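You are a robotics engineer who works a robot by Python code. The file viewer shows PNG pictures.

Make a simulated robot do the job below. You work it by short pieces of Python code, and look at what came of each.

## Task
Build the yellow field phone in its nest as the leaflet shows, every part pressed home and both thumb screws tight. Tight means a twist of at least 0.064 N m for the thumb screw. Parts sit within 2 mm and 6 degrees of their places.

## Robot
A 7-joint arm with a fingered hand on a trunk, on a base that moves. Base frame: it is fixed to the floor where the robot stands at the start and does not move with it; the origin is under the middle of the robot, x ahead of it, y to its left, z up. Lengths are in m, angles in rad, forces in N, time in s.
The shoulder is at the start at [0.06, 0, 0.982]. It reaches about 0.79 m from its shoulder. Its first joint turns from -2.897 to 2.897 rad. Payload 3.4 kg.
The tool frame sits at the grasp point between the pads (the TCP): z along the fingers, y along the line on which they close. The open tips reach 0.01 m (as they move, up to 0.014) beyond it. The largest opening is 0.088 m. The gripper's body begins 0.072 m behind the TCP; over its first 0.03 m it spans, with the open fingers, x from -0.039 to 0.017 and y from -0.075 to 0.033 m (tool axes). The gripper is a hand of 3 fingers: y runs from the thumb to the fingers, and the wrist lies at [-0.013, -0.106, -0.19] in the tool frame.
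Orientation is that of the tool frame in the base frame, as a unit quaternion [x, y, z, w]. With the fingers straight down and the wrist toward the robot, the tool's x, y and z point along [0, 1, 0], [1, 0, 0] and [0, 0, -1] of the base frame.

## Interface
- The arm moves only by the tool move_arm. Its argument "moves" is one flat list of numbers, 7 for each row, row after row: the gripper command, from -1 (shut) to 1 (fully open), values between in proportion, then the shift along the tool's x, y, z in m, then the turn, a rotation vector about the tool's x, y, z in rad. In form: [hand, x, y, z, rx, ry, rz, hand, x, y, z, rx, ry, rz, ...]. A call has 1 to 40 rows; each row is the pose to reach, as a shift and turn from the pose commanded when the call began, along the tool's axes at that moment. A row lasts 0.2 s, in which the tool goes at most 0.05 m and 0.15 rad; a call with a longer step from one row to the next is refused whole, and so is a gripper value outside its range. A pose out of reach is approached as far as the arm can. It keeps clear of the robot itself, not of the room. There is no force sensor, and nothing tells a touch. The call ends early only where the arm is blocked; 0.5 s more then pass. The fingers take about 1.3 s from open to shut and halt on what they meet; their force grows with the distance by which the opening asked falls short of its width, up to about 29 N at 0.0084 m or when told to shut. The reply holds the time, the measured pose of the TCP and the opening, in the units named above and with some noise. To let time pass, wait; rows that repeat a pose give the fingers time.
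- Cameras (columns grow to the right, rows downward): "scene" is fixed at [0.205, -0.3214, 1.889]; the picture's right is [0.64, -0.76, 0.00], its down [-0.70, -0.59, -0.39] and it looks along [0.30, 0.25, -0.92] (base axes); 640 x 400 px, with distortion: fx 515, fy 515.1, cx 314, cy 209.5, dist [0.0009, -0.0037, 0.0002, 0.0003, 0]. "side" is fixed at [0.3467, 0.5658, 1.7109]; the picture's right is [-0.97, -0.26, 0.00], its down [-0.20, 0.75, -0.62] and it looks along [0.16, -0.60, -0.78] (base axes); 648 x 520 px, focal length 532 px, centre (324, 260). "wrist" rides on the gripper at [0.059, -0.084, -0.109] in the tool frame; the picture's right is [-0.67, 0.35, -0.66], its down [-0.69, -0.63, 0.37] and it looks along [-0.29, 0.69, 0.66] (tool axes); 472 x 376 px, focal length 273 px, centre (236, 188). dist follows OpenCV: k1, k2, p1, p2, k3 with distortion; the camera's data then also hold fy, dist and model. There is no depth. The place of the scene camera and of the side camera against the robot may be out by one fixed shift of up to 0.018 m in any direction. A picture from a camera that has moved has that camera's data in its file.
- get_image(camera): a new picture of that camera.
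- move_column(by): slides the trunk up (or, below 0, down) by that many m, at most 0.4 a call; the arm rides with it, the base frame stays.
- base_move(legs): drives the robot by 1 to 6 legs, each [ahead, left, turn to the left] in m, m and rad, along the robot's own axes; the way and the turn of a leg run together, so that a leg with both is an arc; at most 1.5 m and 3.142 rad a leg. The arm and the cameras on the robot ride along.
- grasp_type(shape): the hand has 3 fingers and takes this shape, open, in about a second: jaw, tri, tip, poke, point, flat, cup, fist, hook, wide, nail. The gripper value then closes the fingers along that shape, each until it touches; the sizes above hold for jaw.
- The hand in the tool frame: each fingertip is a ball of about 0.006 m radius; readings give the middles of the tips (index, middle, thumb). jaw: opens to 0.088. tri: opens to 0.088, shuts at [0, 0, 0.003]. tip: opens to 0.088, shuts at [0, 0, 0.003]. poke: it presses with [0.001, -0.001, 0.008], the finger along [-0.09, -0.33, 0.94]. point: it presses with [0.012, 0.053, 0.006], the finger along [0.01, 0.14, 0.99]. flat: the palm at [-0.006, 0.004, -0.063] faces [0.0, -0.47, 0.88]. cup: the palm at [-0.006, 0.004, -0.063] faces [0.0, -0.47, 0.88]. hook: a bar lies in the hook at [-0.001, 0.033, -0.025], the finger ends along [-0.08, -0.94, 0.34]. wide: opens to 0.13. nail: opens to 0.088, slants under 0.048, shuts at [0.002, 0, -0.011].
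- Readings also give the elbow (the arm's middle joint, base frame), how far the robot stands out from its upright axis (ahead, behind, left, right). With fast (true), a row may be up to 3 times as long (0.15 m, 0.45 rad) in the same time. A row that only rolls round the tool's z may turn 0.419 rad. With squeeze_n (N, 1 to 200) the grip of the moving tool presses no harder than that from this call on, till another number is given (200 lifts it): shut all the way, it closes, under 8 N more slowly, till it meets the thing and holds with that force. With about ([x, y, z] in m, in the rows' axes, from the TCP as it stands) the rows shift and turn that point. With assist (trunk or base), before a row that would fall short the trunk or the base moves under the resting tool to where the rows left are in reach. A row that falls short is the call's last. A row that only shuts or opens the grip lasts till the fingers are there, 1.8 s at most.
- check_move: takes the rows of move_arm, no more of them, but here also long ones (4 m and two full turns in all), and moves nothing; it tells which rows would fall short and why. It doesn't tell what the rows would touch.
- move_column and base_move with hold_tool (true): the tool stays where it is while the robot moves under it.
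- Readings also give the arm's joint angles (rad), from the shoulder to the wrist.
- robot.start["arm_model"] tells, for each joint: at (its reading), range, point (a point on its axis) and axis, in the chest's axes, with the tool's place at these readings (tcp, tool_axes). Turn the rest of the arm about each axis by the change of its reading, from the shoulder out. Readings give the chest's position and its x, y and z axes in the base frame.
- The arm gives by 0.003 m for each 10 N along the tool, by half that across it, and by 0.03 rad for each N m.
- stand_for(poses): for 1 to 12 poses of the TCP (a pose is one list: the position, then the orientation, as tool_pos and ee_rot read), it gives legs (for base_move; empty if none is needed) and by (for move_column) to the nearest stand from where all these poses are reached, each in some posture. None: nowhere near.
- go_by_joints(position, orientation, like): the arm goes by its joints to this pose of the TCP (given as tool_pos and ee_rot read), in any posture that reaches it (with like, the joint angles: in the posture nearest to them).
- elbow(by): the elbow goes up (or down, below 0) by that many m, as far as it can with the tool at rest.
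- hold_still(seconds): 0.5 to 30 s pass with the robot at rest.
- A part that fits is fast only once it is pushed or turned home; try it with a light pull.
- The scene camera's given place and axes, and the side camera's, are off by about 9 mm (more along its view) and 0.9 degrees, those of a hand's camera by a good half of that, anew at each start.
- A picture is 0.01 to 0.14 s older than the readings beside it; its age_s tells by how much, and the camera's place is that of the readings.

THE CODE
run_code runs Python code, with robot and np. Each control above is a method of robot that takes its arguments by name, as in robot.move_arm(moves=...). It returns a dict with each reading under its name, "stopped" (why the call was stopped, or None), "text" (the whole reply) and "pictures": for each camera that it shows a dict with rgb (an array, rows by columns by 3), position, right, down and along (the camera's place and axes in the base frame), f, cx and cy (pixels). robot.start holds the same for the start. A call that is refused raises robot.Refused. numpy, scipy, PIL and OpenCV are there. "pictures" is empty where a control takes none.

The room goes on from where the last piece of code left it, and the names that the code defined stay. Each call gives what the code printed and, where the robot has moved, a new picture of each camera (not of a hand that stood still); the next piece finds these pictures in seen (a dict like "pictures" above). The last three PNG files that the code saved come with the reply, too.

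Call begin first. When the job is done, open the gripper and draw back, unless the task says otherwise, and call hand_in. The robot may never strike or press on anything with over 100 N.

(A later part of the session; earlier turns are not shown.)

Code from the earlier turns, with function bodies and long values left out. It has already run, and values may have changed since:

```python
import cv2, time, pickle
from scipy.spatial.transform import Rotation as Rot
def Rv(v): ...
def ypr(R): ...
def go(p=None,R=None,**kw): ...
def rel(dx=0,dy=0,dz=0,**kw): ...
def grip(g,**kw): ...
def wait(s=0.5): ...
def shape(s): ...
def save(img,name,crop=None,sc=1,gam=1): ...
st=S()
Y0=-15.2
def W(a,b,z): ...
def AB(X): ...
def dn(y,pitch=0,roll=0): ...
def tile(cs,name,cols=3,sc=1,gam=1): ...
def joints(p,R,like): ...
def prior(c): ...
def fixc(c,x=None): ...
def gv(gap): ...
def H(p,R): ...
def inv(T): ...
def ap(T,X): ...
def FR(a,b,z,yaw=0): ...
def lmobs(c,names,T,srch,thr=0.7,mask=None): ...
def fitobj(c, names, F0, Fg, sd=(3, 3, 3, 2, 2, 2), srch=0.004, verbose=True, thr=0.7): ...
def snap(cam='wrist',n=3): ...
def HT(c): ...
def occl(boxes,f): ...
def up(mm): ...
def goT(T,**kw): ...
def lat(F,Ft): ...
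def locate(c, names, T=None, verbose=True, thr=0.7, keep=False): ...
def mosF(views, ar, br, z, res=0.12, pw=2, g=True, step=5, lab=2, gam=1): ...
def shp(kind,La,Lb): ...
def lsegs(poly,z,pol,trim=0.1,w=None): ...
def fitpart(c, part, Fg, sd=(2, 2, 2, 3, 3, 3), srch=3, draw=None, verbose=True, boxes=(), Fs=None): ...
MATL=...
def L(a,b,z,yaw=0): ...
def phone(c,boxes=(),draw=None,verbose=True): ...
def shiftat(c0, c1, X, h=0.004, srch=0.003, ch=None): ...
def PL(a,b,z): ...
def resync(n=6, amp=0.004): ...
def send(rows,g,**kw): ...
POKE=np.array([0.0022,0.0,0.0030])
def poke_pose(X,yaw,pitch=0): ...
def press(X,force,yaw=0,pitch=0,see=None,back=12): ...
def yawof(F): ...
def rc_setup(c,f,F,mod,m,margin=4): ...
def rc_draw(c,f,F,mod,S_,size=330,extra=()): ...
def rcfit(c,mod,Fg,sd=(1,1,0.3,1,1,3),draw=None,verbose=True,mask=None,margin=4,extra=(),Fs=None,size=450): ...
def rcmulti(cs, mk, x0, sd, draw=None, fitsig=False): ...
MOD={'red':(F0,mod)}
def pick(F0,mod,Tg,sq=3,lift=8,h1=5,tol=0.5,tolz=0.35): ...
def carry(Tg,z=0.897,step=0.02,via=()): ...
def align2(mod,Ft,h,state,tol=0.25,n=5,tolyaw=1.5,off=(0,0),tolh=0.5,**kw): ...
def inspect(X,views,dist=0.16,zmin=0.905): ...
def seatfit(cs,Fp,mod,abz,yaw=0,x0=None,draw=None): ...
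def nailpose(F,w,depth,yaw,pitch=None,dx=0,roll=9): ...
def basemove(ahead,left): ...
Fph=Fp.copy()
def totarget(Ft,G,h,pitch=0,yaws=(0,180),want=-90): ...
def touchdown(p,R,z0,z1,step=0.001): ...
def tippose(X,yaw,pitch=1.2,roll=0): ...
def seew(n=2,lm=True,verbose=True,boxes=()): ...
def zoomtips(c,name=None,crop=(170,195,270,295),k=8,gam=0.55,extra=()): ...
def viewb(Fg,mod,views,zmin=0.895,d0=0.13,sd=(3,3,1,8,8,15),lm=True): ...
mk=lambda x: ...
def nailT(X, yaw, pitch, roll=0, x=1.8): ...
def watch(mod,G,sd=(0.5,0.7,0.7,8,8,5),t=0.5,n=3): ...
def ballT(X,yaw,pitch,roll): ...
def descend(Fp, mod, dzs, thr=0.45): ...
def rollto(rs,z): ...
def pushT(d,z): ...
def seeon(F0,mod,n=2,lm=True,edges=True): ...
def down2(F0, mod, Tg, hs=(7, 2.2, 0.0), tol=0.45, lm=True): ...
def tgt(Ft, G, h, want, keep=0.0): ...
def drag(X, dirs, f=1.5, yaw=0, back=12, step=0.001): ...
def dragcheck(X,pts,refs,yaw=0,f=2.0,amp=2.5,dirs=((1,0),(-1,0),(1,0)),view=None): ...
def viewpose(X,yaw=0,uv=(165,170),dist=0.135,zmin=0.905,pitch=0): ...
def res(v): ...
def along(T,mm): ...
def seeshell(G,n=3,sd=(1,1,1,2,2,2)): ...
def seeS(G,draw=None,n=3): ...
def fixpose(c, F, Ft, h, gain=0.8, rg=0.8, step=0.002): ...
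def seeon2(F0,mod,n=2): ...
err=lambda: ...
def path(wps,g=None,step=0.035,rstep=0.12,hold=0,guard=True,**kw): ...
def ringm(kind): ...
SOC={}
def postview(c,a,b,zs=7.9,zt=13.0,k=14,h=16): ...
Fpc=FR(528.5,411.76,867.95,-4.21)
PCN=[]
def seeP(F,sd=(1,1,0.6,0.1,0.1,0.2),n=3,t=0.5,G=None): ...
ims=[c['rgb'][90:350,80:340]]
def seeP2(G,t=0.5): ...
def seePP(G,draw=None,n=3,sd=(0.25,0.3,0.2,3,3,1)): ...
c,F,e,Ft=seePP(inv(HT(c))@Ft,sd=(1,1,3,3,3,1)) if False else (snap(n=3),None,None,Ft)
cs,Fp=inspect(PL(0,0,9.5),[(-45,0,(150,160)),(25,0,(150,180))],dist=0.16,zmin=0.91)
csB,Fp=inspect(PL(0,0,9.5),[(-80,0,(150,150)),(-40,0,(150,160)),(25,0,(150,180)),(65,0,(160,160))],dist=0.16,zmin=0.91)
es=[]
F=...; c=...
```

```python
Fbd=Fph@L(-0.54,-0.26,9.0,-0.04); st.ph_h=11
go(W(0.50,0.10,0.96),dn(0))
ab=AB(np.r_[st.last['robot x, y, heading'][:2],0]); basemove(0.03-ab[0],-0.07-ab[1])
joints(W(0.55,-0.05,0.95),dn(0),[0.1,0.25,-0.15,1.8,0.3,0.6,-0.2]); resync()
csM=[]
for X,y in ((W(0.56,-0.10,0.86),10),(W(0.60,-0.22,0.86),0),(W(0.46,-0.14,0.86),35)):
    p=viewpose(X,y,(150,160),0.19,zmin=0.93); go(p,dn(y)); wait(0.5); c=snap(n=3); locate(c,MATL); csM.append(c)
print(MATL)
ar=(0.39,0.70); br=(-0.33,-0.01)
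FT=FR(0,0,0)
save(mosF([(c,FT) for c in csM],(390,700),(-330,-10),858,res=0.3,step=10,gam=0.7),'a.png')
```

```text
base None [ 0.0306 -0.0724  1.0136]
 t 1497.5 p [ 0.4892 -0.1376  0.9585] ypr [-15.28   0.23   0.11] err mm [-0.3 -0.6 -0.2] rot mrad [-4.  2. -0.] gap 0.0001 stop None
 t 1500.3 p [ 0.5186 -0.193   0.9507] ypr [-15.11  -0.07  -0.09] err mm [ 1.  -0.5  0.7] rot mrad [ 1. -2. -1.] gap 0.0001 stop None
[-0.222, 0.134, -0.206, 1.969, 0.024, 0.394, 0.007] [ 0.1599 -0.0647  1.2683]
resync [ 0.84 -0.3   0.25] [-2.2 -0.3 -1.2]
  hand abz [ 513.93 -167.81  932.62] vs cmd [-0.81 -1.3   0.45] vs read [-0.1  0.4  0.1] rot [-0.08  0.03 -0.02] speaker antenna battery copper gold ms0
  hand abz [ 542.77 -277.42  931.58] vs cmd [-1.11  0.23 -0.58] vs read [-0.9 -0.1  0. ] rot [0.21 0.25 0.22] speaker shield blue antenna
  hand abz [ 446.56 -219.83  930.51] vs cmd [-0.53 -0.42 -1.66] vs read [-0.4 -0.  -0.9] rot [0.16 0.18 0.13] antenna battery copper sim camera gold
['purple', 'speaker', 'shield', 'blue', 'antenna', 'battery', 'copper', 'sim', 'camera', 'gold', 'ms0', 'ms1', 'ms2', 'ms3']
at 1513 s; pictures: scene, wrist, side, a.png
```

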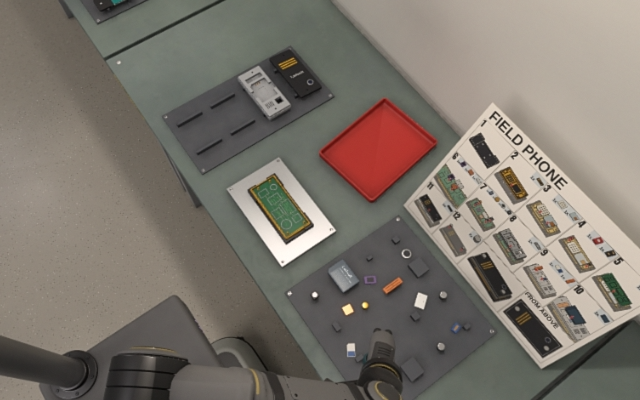

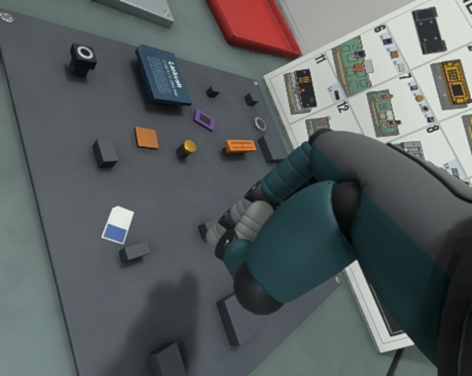

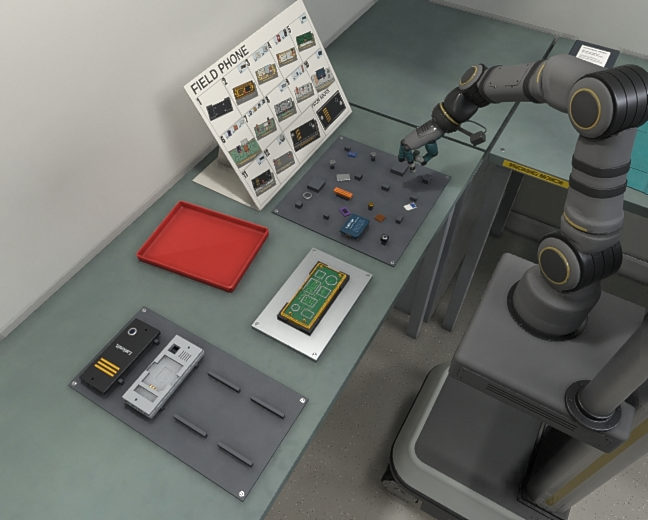

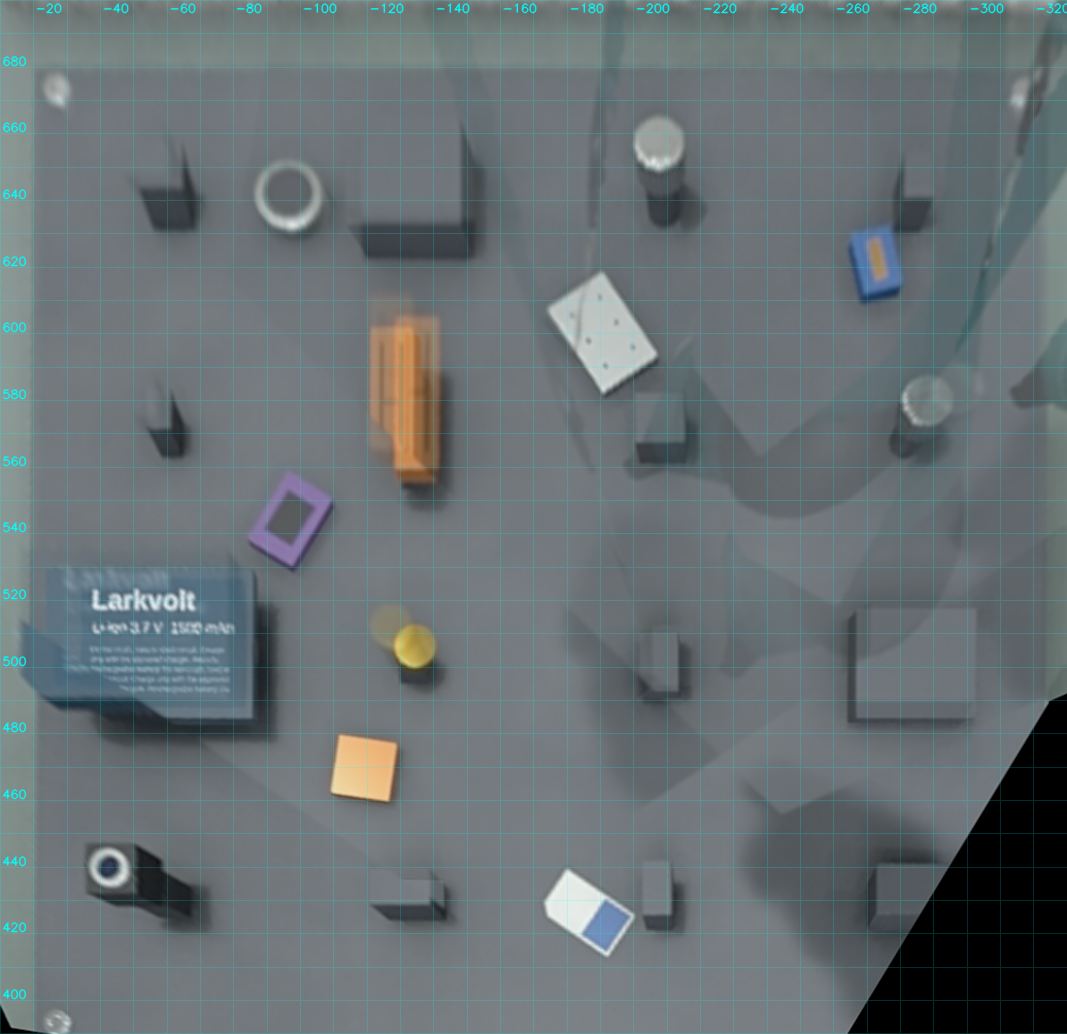

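```python
MATL.remove('purple')
mp=MOD['purple'][1]; print({k:(np.ptp(v[1]['poly'],axis=0).round(1),round(v[1]['t'],2),len(v[1].get('marks',[]))) for k,v in MOD.items()})
mk=lambda x:(FR(544+x[0],-97+x[1],858+x[2],-32+x[3]),mp)
x,F0,_,_=rcmulti([csM[0],csM[2]],mk,np.zeros(4),[2,2,0.2,5],draw='b.png')
ZM=0.8537
def nailprep(w,extra=6):
    if st.last['shape']!='nail': shape('nail')
    grip(gv((w+extra)/1e3),squeeze_n=200)
def nailx2(w): return float(np.interp(w,[10,16,24,32,45],[2.7,2.4,2.0,1.4,0.4]))
go(np.r_[st.p[:2],0.93]); nailprep(16)
Tg=nailT(np.r_[F0[:2,3],ZM],yawof(F0)+90,2.5,x=nailx2(16))
go(np.r_[Tg[:2,3],0.90],Tg[:3,:3])
c,G,F=down2(F0,mp,Tg,hs=(8,2.2,0.0))
zoomtips(c,'a.png',crop=(165,165,285,285),k=6,extra=[(F,mp)])
```

```text
{'red': (array([16.1, 10.2]), 3.8, 1), 'black': (array([21.6, 11.6]), np.float64(3.96), 2), 'purple': (array([23.7, 15.8]), np.float64(3.5), 1), 'copper': (array([17.6, 17.6]), np.float64(3.02), 0), 'shield': (array([20.3, 30.1]), np.float64(3.15), 0), 'blue': (array([18.2, 12.3]), np.float64(4.07), 1), 'gold': (array([11.7, 11.5]), np.float64(13.31), 0), 'speaker': (array([20.1, 19.8]), np.float64(4.89), 1), 'camera': (array([13.4, 13.4]), np.float64(10.55), 2), 'sim': (array([15.1, 25.1]), np.float64(0.5), 1), 'antenna': (array([42.3, 12.3]), np.float64(4.13), 0), 'battery': (array([41.3, 57.1]), np.float64(11.86), 0)}
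[0.38 0.07 0.15 0.7 ] rms 1.4 2
  cmdz 858.2 z-cmd -0.4 read-cmd -0.3 in hand xyz [ 2.47  0.39 -0.39] tilt about y -0.1 about x 2.5 [[1.8, 16.9, -8.6], [1.3, -17.8, -12.2]] [1418.     2.7]
  cmdz 852.4 z-cmd -0.3 read-cmd 0.6 in hand xyz [ 2.03  0.29 -6.07] tilt about y -0.1 about x 2.5 [[1.8, 16.9, -8.6], [1.3, -17.8, -12.2]] [1508.     2.5]
  cmdz 852.4 z-cmd 0.1 read-cmd 0.5 in hand xyz [ 1.63 -1.14 -5.75] tilt about y -0.1 about x 2.5 [[1.8, 16.9, -8.6], [1.3, -17.8, -12.2]] [1478.     2.4]
  cmdz 852.4 z-cmd -0.2 read-cmd -0.2 in hand xyz [ 2.36 -0.13 -5.95] tilt about y -0.1 about x 2.5 [[1.8, 16.9, -8.6], [1.3, -17.8, -12.2]] [1541.     2.6]
  cmdz 850.2 z-cmd 0.2 read-cmd 0.5 in hand xyz [ 2.14 -0.17 -7.8 ] tilt about y -0.1 about x 2.5 [[1.8, 16.9, -8.6], [1.3, -17.8, -12.2]] [1495.     2.4]
  err tool xy [ 0.27 -0.15]
at 1525 s; pictures: scene, wrist, side, b.png, a.png
```

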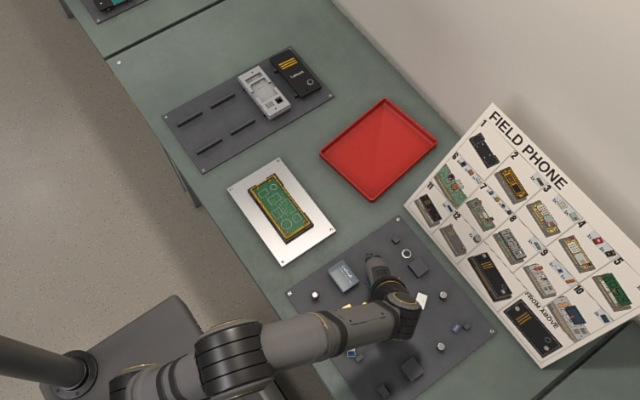

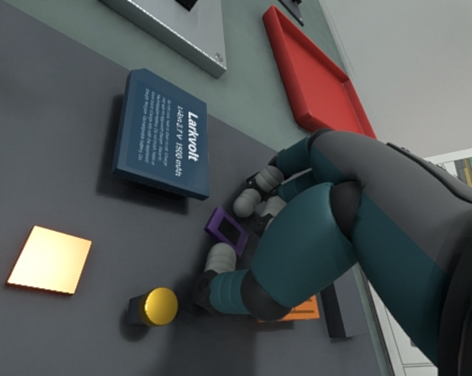

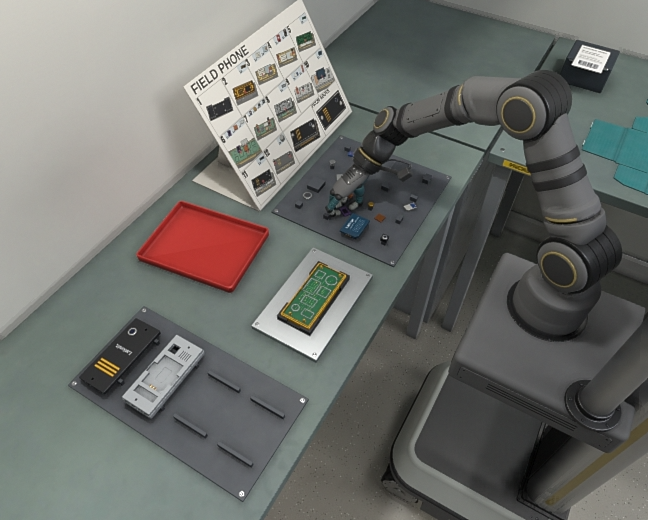

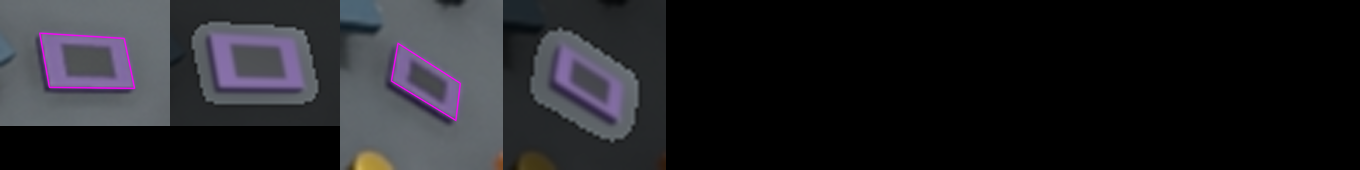

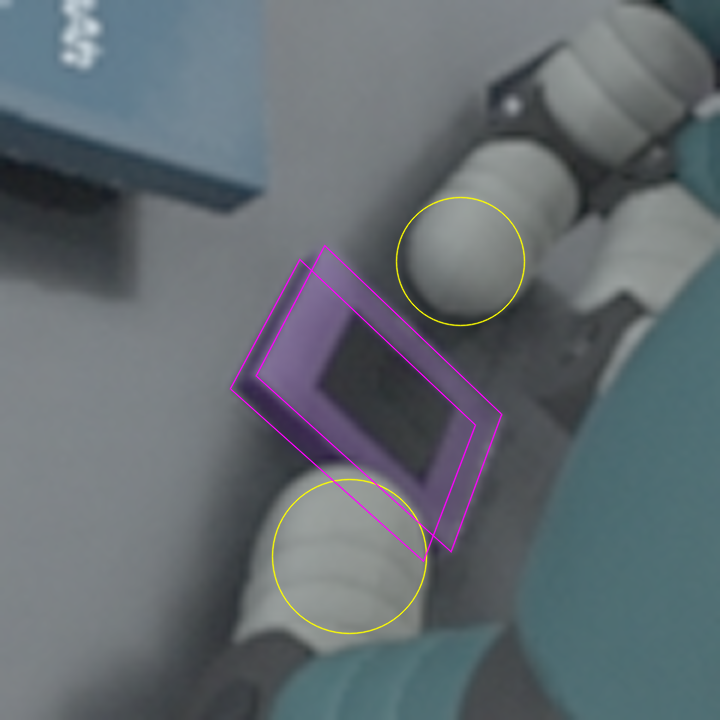

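```python
SXY={'gold':(13.95,44.8),'blue':(-12.02,44.8),'purple':(-0.1,19.87),'shield':(12.87,-12.05),'copper':(-13.02,-12.03),'camera':(13.85,-43.95),'speaker':(-12.02,-42.93)}
PLACED=[]   # boxes of seated parts in the board frame: (a,b,La,Lb,t)
def board(c,boxes=(),verbose=False):
    phone(c,boxes=boxes,verbose=False); m0=c['mask']
    c['mask']=m0|occl(list(boxes)+[(Fbd@L(a,b,t),La,Lb,-t,0) for a,b,La,Lb,t in PLACED if t>6],fixc(c))
    F=fitobj(c,PCN,Fpc,Fbd,sd=(0.6,0.6,0.05,0.02,0.02,0.25),verbose=False,srch=0.003); c['nlm']=len(lmobs(c,PCN,(Fbd if F is None else F)@inv(Fpc),0.002)); c['mask']=m0
    c['Fbd']=c['Fph']@inv(Fph)@Fbd if F is None else F
    return c['Fbd']
def seeB(mod,G,Fl,n=3,draw=None,sd=(0.15,0.2,0.25,1.5,1.5,1.5),t=0.5):
    # Fl: seat frame in the board frame
    wait(t); c=snap(n=n); La,Lb=np.ptp(mod['poly'],axis=0); th=mod['t']
    Ft=board(c,boxes=[(HT(c)@G,La,Lb,-th,0)])@Fl
    F=rcfit(c,mod,HT(c)@G,sd=sd,verbose=False,draw=draw,margin=2,extra=[(Ft,mod['poly'],(0,255,255))])
    e=lat(F,Ft); e[:2]=(inv(Ft)@F@np.array([0,0,-th/2e3,1]))[:2]*1e3; G2=inv(HT(c))@F
    print('  ab h',e[:3].round(2),'tilt',e[3:5].round(1),'yaw',e[5].round(1),'|',(G2[:3,3]*1e3).round(2),np.round(st.fq,1),'gap',st.last['finger_gap'],'| h-cmd',(AB(c['P']-c['cp'])*1000).round(1),'h-read',(AB(c['P']-prior(c)[0])*1000).round(1),'board',lat(c['Fbd'],Fbd)[[0,1,5]].round(2),c['nlm'])
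    return c,F,e,Ft
def lift(mod,G,sq=1.5,dz=4.5,ts=(0.5,1.0)):
    global ims
    grip(-1,squeeze_n=sq); ims=[]
    c,G=watch(mod,G,sd=(0.3,1,0.3,3,3,5)); rel(dz=dz/1e3,step=0.003)
    for t in ts: c,G=watch(mod,G,t=t,sd=(0.3,0.4,0.3,6,6,4))
    tile(ims,'c.png',cols=4); return c,G
def toboard(mod,G,name,want,h=7,keep=0.0,z=0.893,yawp=0):
    a,b=SXY[name]; Tg,Ft=tgt(Fbd@L(a,b,mod['t'],yawp),G,h,want,keep); print(ypr(Tg[:3,:3])-[Y0,0,0],AB(Tg[:3,3])*1e3)
    carry(Tg,z=z,step=0.018); Fl=inv(Fbd)@Ft
    return Fl,seeB(mod,G,Fl,draw='a.png',sd=(0.25,0.3,0.3,4,4,3))
c,G=lift(mp,G)
if st.last['finger_gap']>0.009: Fl,(c,F,e,Ft)=toboard(mp,G,'purple',90,keep=0.2)
```

```text
t 1527.2 in hand xyz [ 2.02 -1.46 -7.71] tilt about y -0.2 about x 1.0 gap 0.0131 [[2.7, 10.3, -11.7], [1.6, -15.2, -11.7]] [1295.     2.7]
  t 1528.4 in hand xyz [ 1.88 -2.05 -7.27] tilt about y -0.2 about x 10.1 gap 0.0106 [[1.8, 10.8, -9.4], [2.4, -13.5, -11.0]] [1027.     3.2]
  t 1529.4 in hand xyz [ 1.62 -2.79 -6.88] tilt about y 2.0 about x -1.7 gap 0.0106 [[1.8, 10.8, -9.4], [2.4, -13.5, -11.0]] [1078.     3.2]
[85.71 -1.34 -1.61] [483.4148 161.4806 881.8114]
  ab h [-1.99  0.18  6.36] tilt [ 1.1 -5.5] yaw -0.9 | [ 2.53 -2.81 -6.24] [1010.     2.3] gap 0.0106 | h-cmd [-1.5  0.4  0. ] h-read [ 0.6 -0.3  0.7] board [-0.23  0.27 -0.02] 1
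at 1536 s; pictures: scene, wrist, side, c.png, a.png
```

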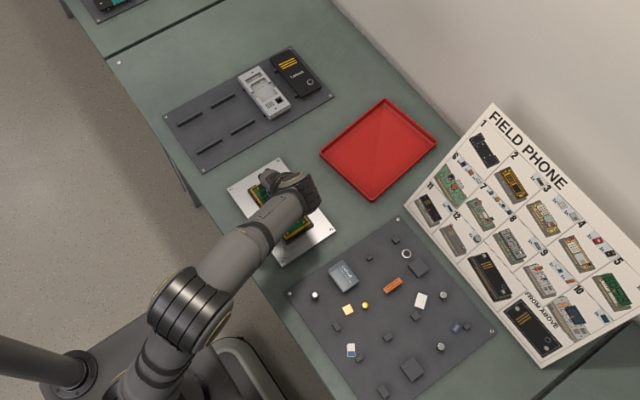

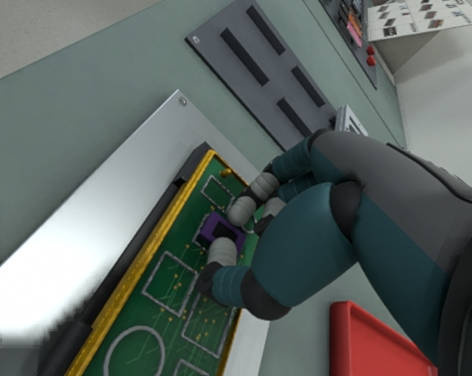

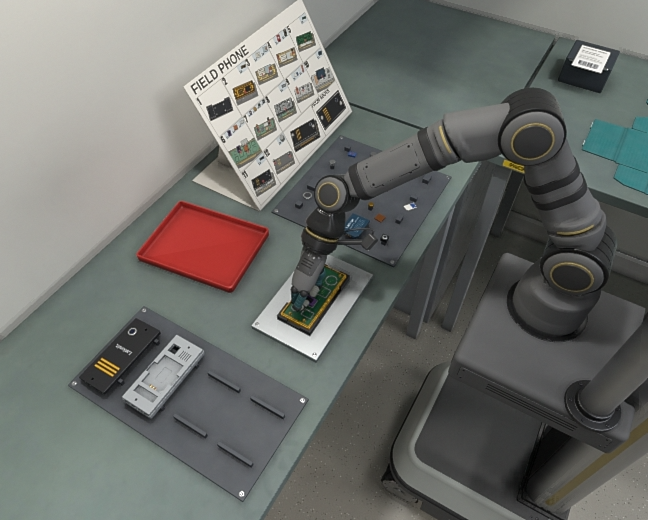

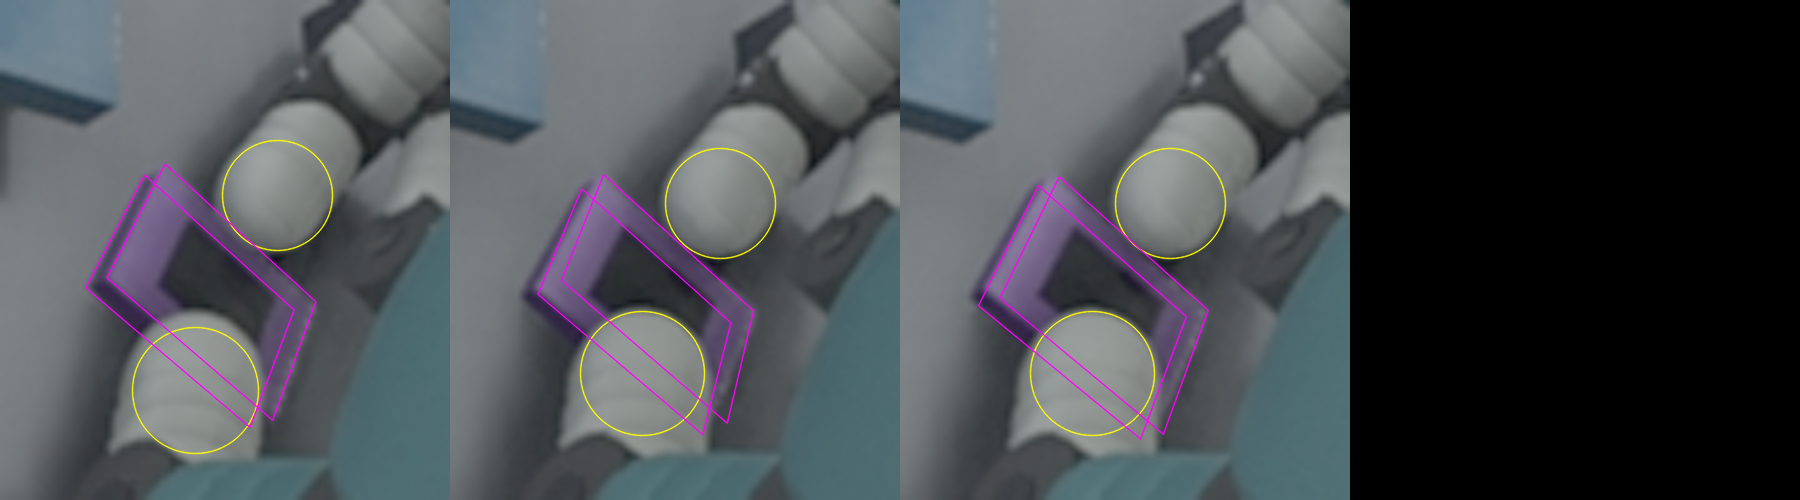

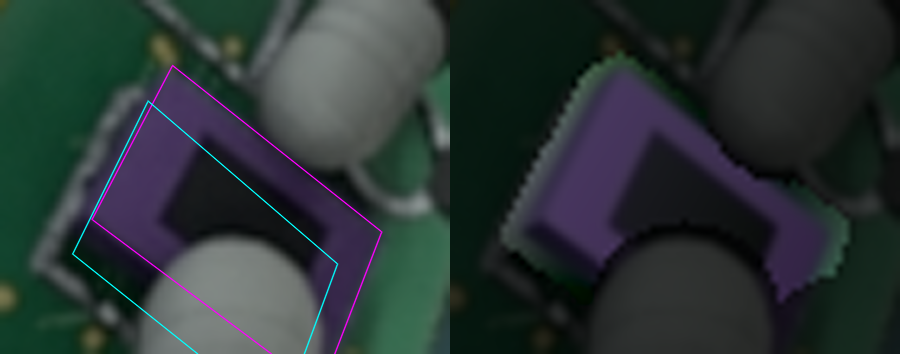

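```python
FILLED=set()
def boardpart():
    sg=[]
    for n,(kind,x) in SOC.items():
        if n in FILLED: continue
        tr=0.02 if kind=='o' else 0.12
        sg+=lsegs(shp(kind,x[3]+x[6],x[4]+x[6])+x[:2],x[5],1,tr)+lsegs(shp(kind,x[3]-x[6],x[4]-x[6])+x[:2],x[5],-1,tr)
    return dict(F0=Fpc,lms=[],edges=[((1,0,0),sg)],ming=6)
def board(c,boxes=(),verbose=False,draw=None):
    phone(c,boxes=boxes,verbose=False); Fg=c['Fph']@inv(Fph)@Fbd
    bx=list(boxes)+[(Fbd@L(a,b,t),La,Lb,-t,0) for a,b,La,Lb,t in PLACED]
    c['Fbd']=fitpart(c,boardpart(),Fbd,sd=(0.6,0.6,0.05,0.02,0.02,0.25),verbose=False,boxes=bx,srch=2,draw=draw,Fs=Fbd@L(*(0.5*lat(Fg,Fbd)[:2]),0)); c['nlm']=(st.fq[1],round(float(st.fq[2]),2))
    return c['Fbd']
def fixheld(c,F,e,Ft,h,gain=0.85,rg=0.7,step=0.002):
    # rotate about the part's middle and shift it toward the seat
    Q=Rv(rg*Rot.from_matrix(Ft[:3,:3]@F[:3,:3].T).as_rotvec()); d=Ft[:3,:3]@np.array([-gain*e[0],-gain*e[1],h-e[2]])/1e3
    C=F[:3,3]-F[:3,2]*0.0017
    return go(c['cp']+d+(Q-np.eye(3))@(c['P']-C),Q@c['cR'],step=step,rstep=0.04)
fixheld(c,F,e,Ft,4.0,gain=1); c,F,e,Ft=seeB(mp,inv(HT(c))@F,Fl)
for i in range(3):
    fixheld(c,F,e,Ft,2.6,rg=0.4); c,F,e,Ft=seeB(mp,inv(HT(c))@F,Fl,draw='a.png')
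    if np.abs(e[:2]).max()<0.25 and abs(e[5])<1.2: break
board(c,boxes=[(F,24,16,-3.5,0)],draw='b.png')
```

```text
ab h [ 0.15 -0.69  4.12] tilt [ 0.6 -2.6] yaw -0.2 | [ 2.52 -2.8  -6.24] [1008.    2.] gap 0.0106 | h-cmd [-1.3 -0.5  0.1] h-read [ 0.8 -0.9 -0.1] board [-0.18  0.04  0.1 ] (625, 0.34)
  ab h [-0.19 -0.33  2.89] tilt [-0.  -0.4] yaw -0.7 | [ 2.53 -2.76 -6.28] [1003.     2.3] gap 0.0106 | h-cmd [-1.6 -0.6  0.4] h-read [ 0.6 -0.4 -0.1] board [-0.17  0.25  0.18] (598, 0.34)
  ab h [ 0.42 -0.57  2.42] tilt [0.2 0.1] yaw 0.0 | [ 2.47 -2.8  -6.3 ] [1019.     2.4] gap 0.0106 | h-cmd [-1.  -0.9  0.2] h-read [ 1.  -0.9 -0.3] board [-0.08  0.41  0.08] (609, 0.31)
  ab h [ 0.38 -0.26  2.97] tilt [ 0.4 -0.1] yaw 0.4 | [ 2.43 -2.82 -6.29] [1009.     2.2] gap 0.0106 | h-cmd [-0.8 -0.7  0.6] h-read [ 0.2 -0.8 -0.8] board [-0.09  0.8   0.05] (631, 0.34)
at 1545 s; pictures: scene, wrist, side, a.png, b.png
```

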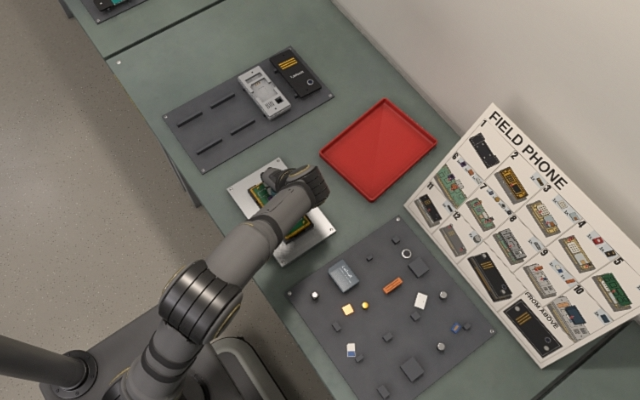

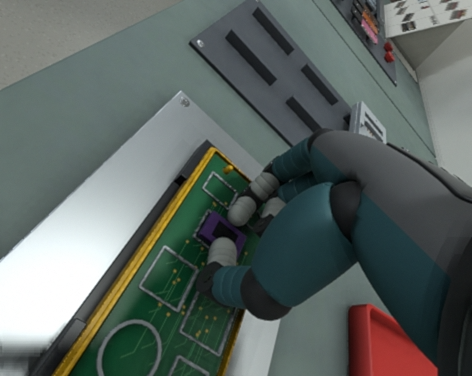

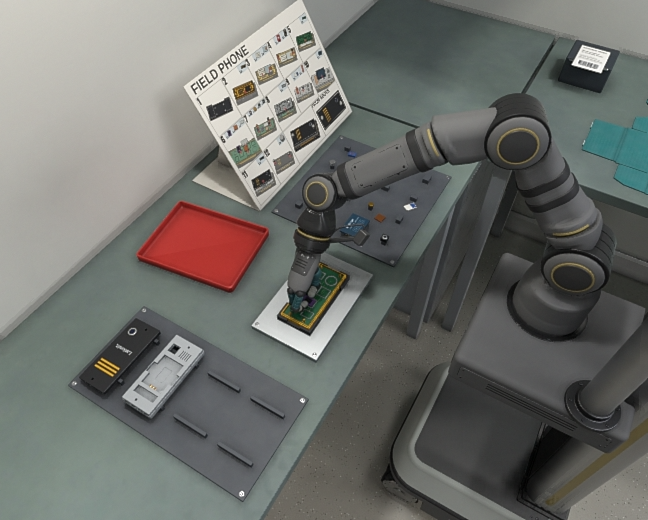

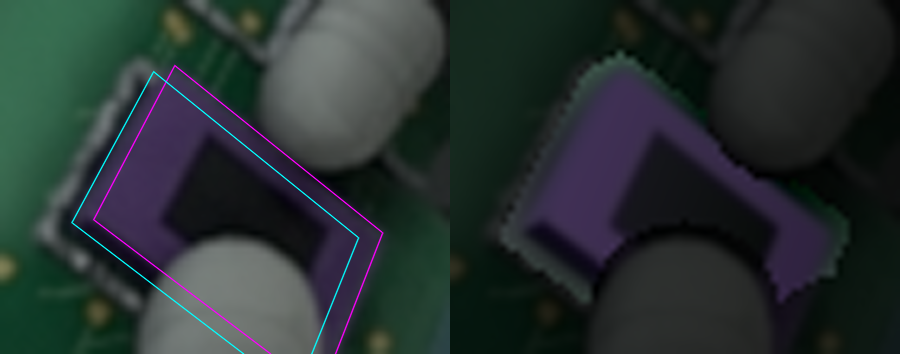

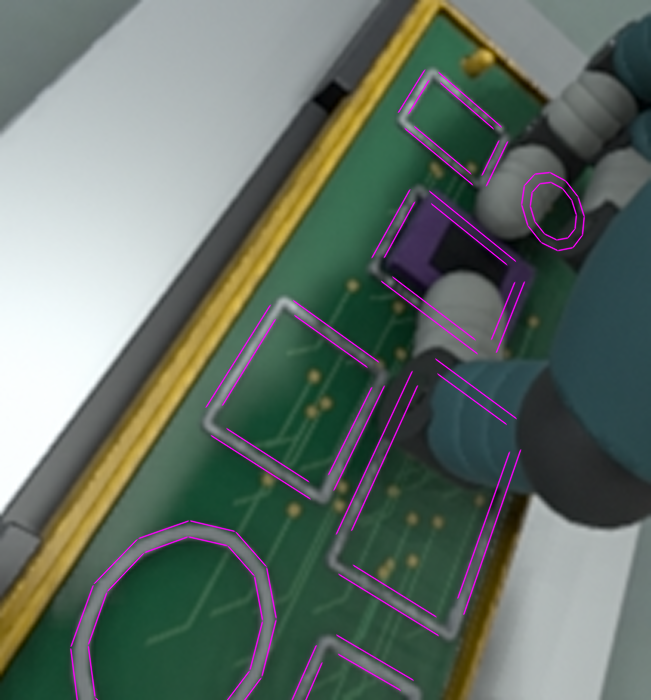

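```python
def release(w,up_=0.03):
    grip(gv((w+3)/1e3),squeeze_n=200); rel(dz=0.006,step=0.003); rel(dz=up_,step=0.012)
def inspectB(name,mod,views,Fl=None,draw='a.png',x0=None,dist=0.135):
    a,b=SXY[name]; Fl=L(a,b,mod['t']) if Fl is None else Fl; X=(Fbd@Fl)[:3,3]; cs=[]; La,Lb=np.ptp(mod['poly'],axis=0)
    for y,uv in views:
        p=viewpose(X,y,uv,dist,zmin=0.907); path([(np.r_[st.p[:2],max(st.p[2],0.907)],st.R),(p,dn(y))]); wait(0.5); c=snap(n=3)
        board(c,boxes=[(Fbd@Fl,La,Lb,-mod['t'],2)]); T=Fbd@inv(c['Fbd'])@HT(c); c['P'],c['Rt']=T[:3,3],T[:3,:3]; cs.append(c)
    print('  board',np.round([lat(c['Fbd'],Fbd)[[0,1,5]] for c in cs],2).tolist())
    Ft=Fbd@Fl; mk=lambda x:(Ft@H(x[:3]/1e3,Rv(np.radians(x[3:]))),mod)
    x,F,_,_=rcmulti(cs,mk,np.zeros(6) if x0 is None else x0,[1.5,1.5,1.5,8,8,8])
    if draw: tile([rc_draw(c,fixc(c),F,mod,rc_setup(c,fixc(c),F,mod,c['mask'],7),380,[(Ft,mod['poly'],(0,255,255))]) for c in cs],draw,cols=2)
    return cs,x,F
release(16); shape('poke'); grip(-1,squeeze_n=200)
cs,x,F=inspectB('purple',mp,[(75,(170,170)),(15,(170,180)),(-45,(165,170))])
```

```text
board [[0.25, 0.85, -0.05], [-0.05, 0.91, -0.18], [0.23, 0.91, -0.06]]
[ 0.28  0.19  0.63 -0.22 -0.55 -0.05] rms 3.5 3
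at 1558 s; pictures: scene, wrist, side, a.png
```

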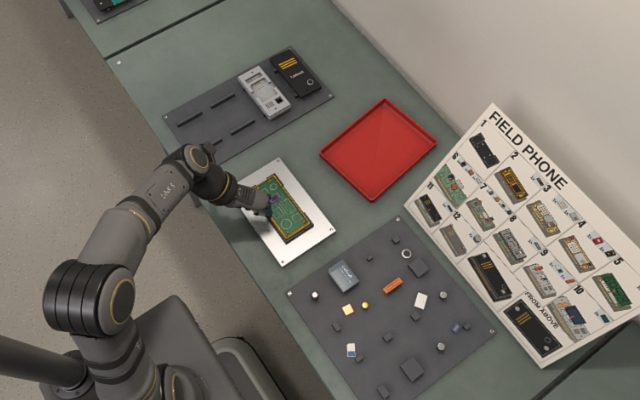

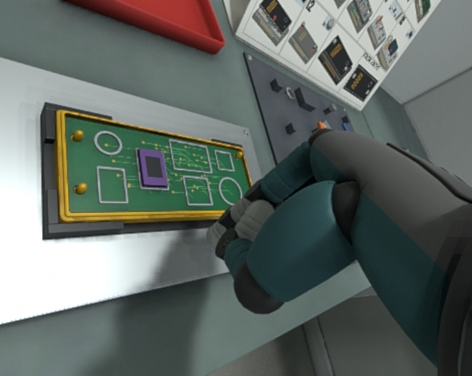

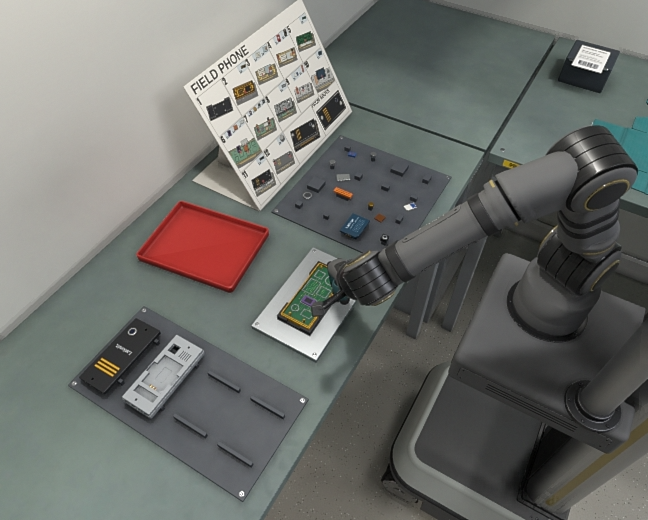

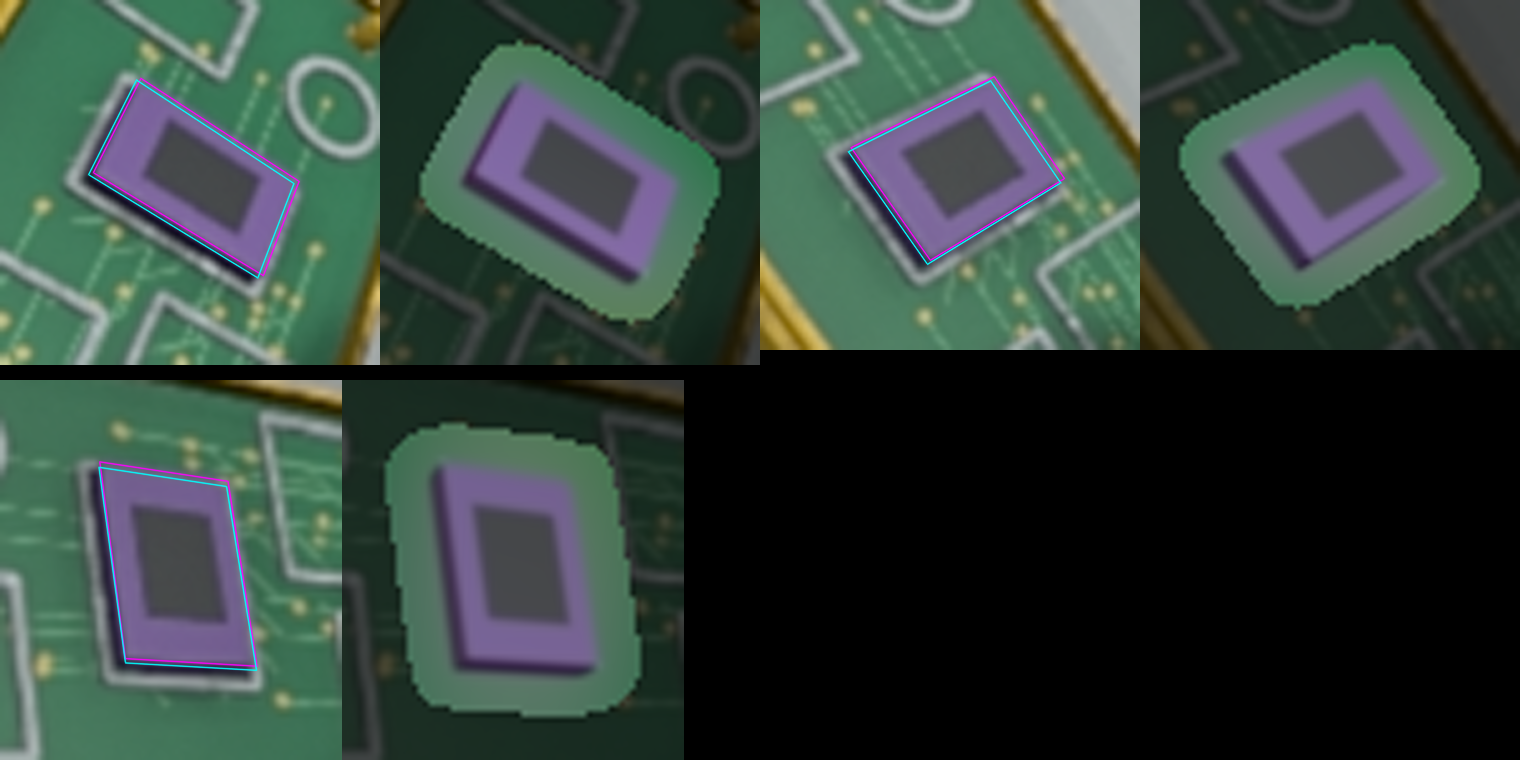

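```python
def press2(X,forces=(2.5,12,28,12,2.5),yaw=0,back=14,comp=0.06):
    Tp=poke_pose(X,yaw,0)
    go(np.r_[Tp[:2,3],max(st.p[2],Tp[2,3]+back/1e3)],Tp[:3,:3]); goT(up(3)@Tp,step=0.006); wait(0.5); c=snap(n=2); phone(c,verbose=False); b=c['P']-c['cp']
    out=[]
    for f in forces:
        # the tip drifts along tool +y under load; lean against that
        go(Tp[:3,3]-b-[0,0,f*0.0003]-Tp[:3,1]*comp*f/1e3,step=0.0015); wait(0.5); c=snap(n=2); phone(c,verbose=False)
        tp=ap(inv(Fph),ap(HT(c),POKE))*1e3-[0,0,6]; out.append(tp[2])
        print('  tip',tp.round(2),'force %.1f'%((c['P'][2]-c['cp'][2]-b[2])/0.0003),(c['tips'][0]*1e3).round(1))
    go(Tp[:3,3]-b+[0,0,0.002],step=0.002); go(Tp[:3,3]-b+[0,0,back/1e3],step=0.006)
    return out
Fbd=Fbd@L(0.15,0.88,0,-0.08)
BL=lambda a,b,z: ap(Fbd,np.array([a,b,z])/1e3)
press2(BL(*SXY['purple'],3.8))
cs,x,F=inspectB('purple',mp,[(75,(170,170)),(15,(170,180)),(-45,(165,170))])
```

```text
tip [-0.86 20.68 13.17] force 3.7 [ 2.4 -1.3  2. ]
  tip [-1.23 20.68 13.49] force 14.3 [ 2.8 -0.3  3.2]
  tip [-1.53 20.81 13.46] force 30.1 [ 2.8 -0.3  3.2]
  tip [-0.36 20.59 12.78] force 11.9 [ 2.  -2.2  1. ]
  tip [-1.28 21.03 13.35] force 4.3 [ 1.8 -1.1  1.9]
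  board [[0.41, -0.1, -0.06], [0.09, -0.12, -0.18], [0.37, -0.08, -0.07]]
[ 0.05 -0.02  0.73 -0.62 -0.28 -0.17] rms 3.6 3
at 1582 s; pictures: scene, wrist, side, a.png
```

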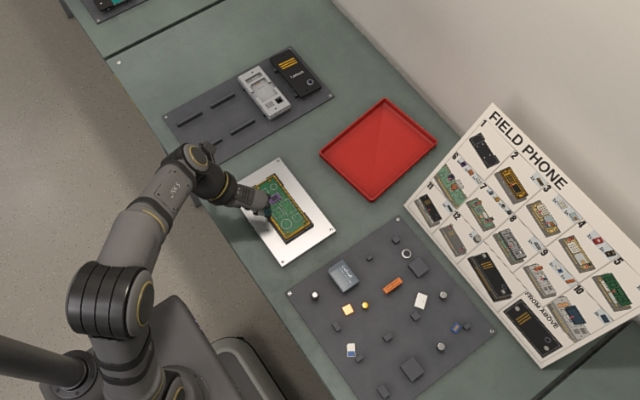

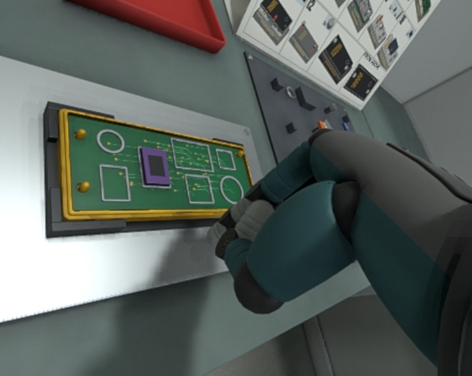

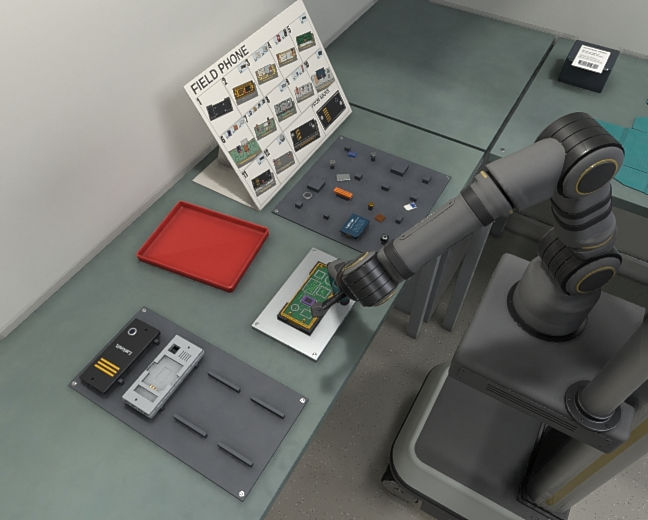

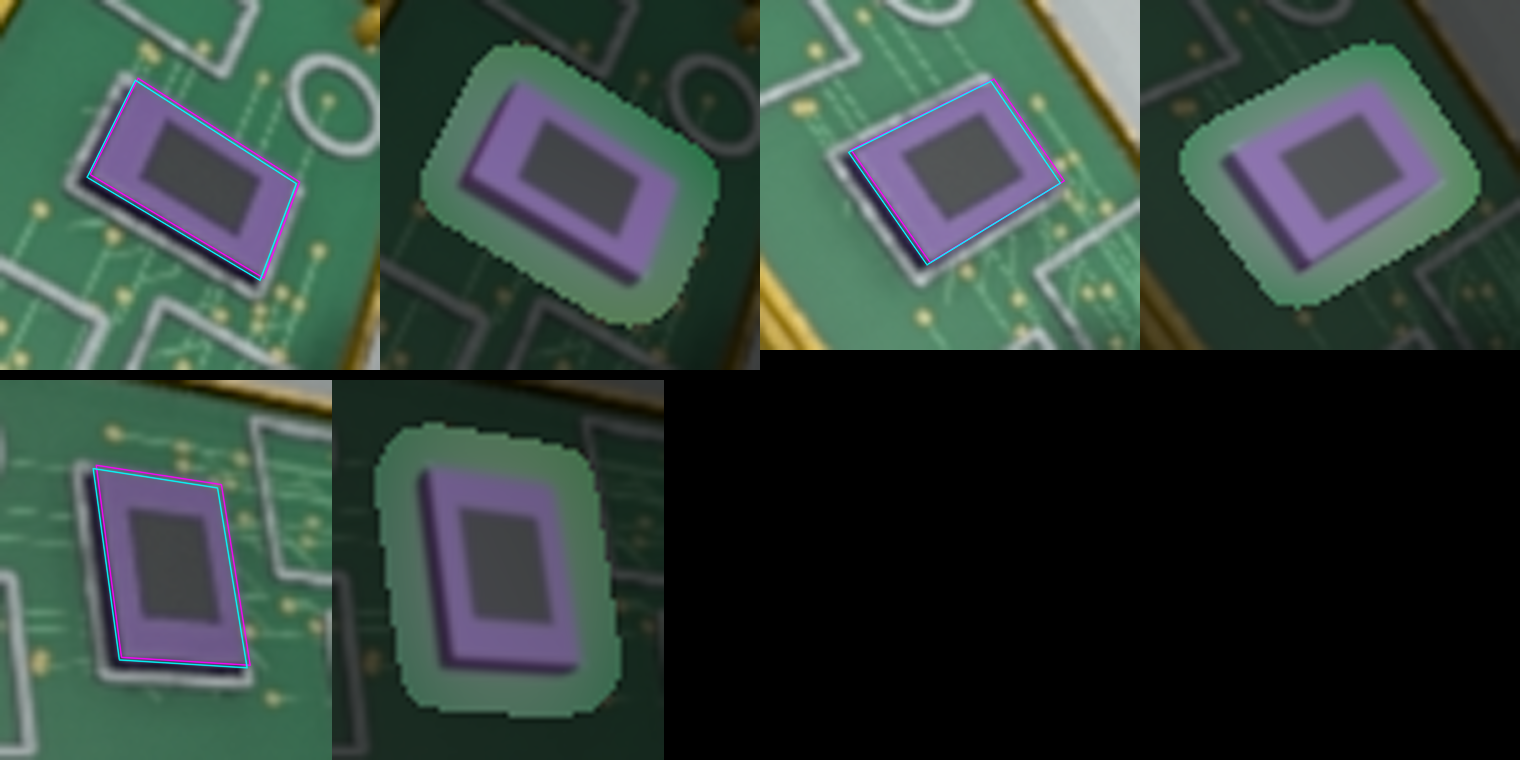

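```python
def dragcheck(X,pts,refs,yaw=0,f=3.0,amp=2.0,dirs=((1,0),(-1,0),(1,0)),refs2=(),zv=0.907):
    Tp=poke_pose(X,yaw,0); shots=[]; pv=viewpose(X,yaw,(165,170),0.135,zmin=zv)
    for d in dirs:
        go(np.r_[st.p[:2],max(st.p[2],zv)]); go(np.r_[Tp[:2,3],zv],Tp[:3,:3]); goT(up(3)@Tp,step=0.008); wait(0.5); c=snap(n=1); phone(c,verbose=False); b=c['P']-c['cp']
        p0=Tp[:3,3]-b-[0,0,f*0.0003]; dv=W(d[0],d[1],0)*amp/1e3
        go(p0-0.6*dv+[0,0,0.002],step=0.002); go(p0-0.6*dv,step=0.0012); go(p0+dv,step=0.001); wait(0.5); c=snap(n=1); phone(c,verbose=False)
        print('  tip',(ap(inv(Fph),ap(HT(c),POKE))*1e3-[0,0,6]).round(2),'force %.1f'%((c['P'][2]-c['cp'][2]-b[2])/0.0003))
        rel(dz=0.003,step=0.002); go(np.r_[st.p[:2],pv[2]],step=0.012); go(pv); wait(0.5); c=snap(n=4); phone(c,verbose=False); shots.append(c)
        if len(shots)>1:
            m=lambda ps: np.mean([shiftat(shots[-2],c,p,h=0.004,srch=0.0025)[0] for p in ps],0).round(2)
            print('  part',m(pts),'ref',m(refs),'ref2',m(refs2) if len(refs2) else '')
    return shots
sh=dragcheck(BL(-0.1,19.87,4.2),[BL(7,24.5,4.2),BL(-7,15,4.2),BL(-7,24.5,4.2),BL(7,15,4.2)],[BL(-2,38,1.7),BL(-22,38,1.7),BL(-23,-2,1.7),BL(2,4,1.7)],refs2=[PL(-29.5,68,10),PL(29.5,68,10)])
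```

```text
tip [ 0.84 20.81 12.96] force 2.2
  tip [-1.18 20.04 13.74] force 4.8
  part [-0.5  -0.42] ref [-0.59 -0.36] ref2 [-0.1  -0.11]
  tip [ 0.85 20.37 13.1 ] force 2.6
  part [ 1.19 -0.15] ref [ 1.17 -0.25] ref2 [ 0.48 -0.08]
at 1609 s; pictures: scene, wrist, side
```

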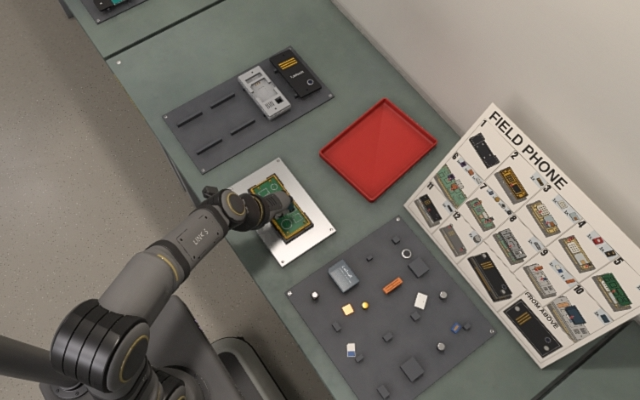

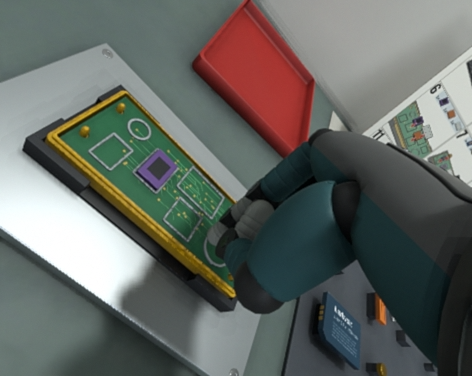

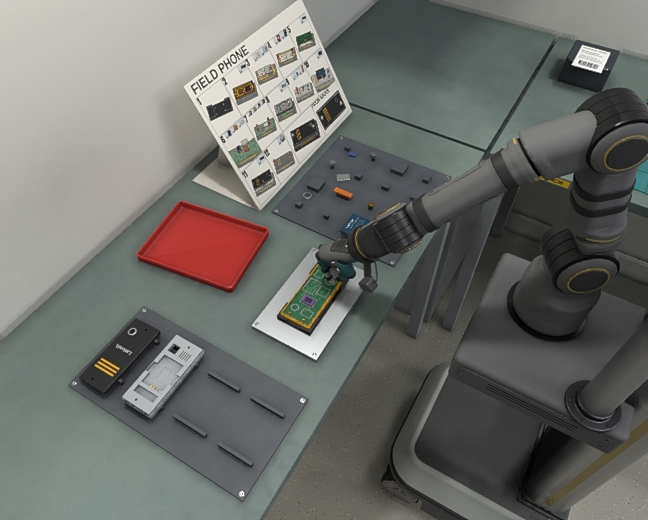

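```python
ims=[]
for s in st.shots[:48]:
    im=cv2.resize(s['rgb'].astype(np.float32),(236,188),interpolation=cv2.INTER_AREA).clip(0,255).astype(np.uint8).copy(); cv2.putText(im,str(s['id']),(3,18),cv2.FONT_HERSHEY_SIMPLEX,0.6,(255,255,0),2); ims.append(im)
tile(ims,'a.png',cols=8)
```

```text
at 1609 s; pictures: a.png
```

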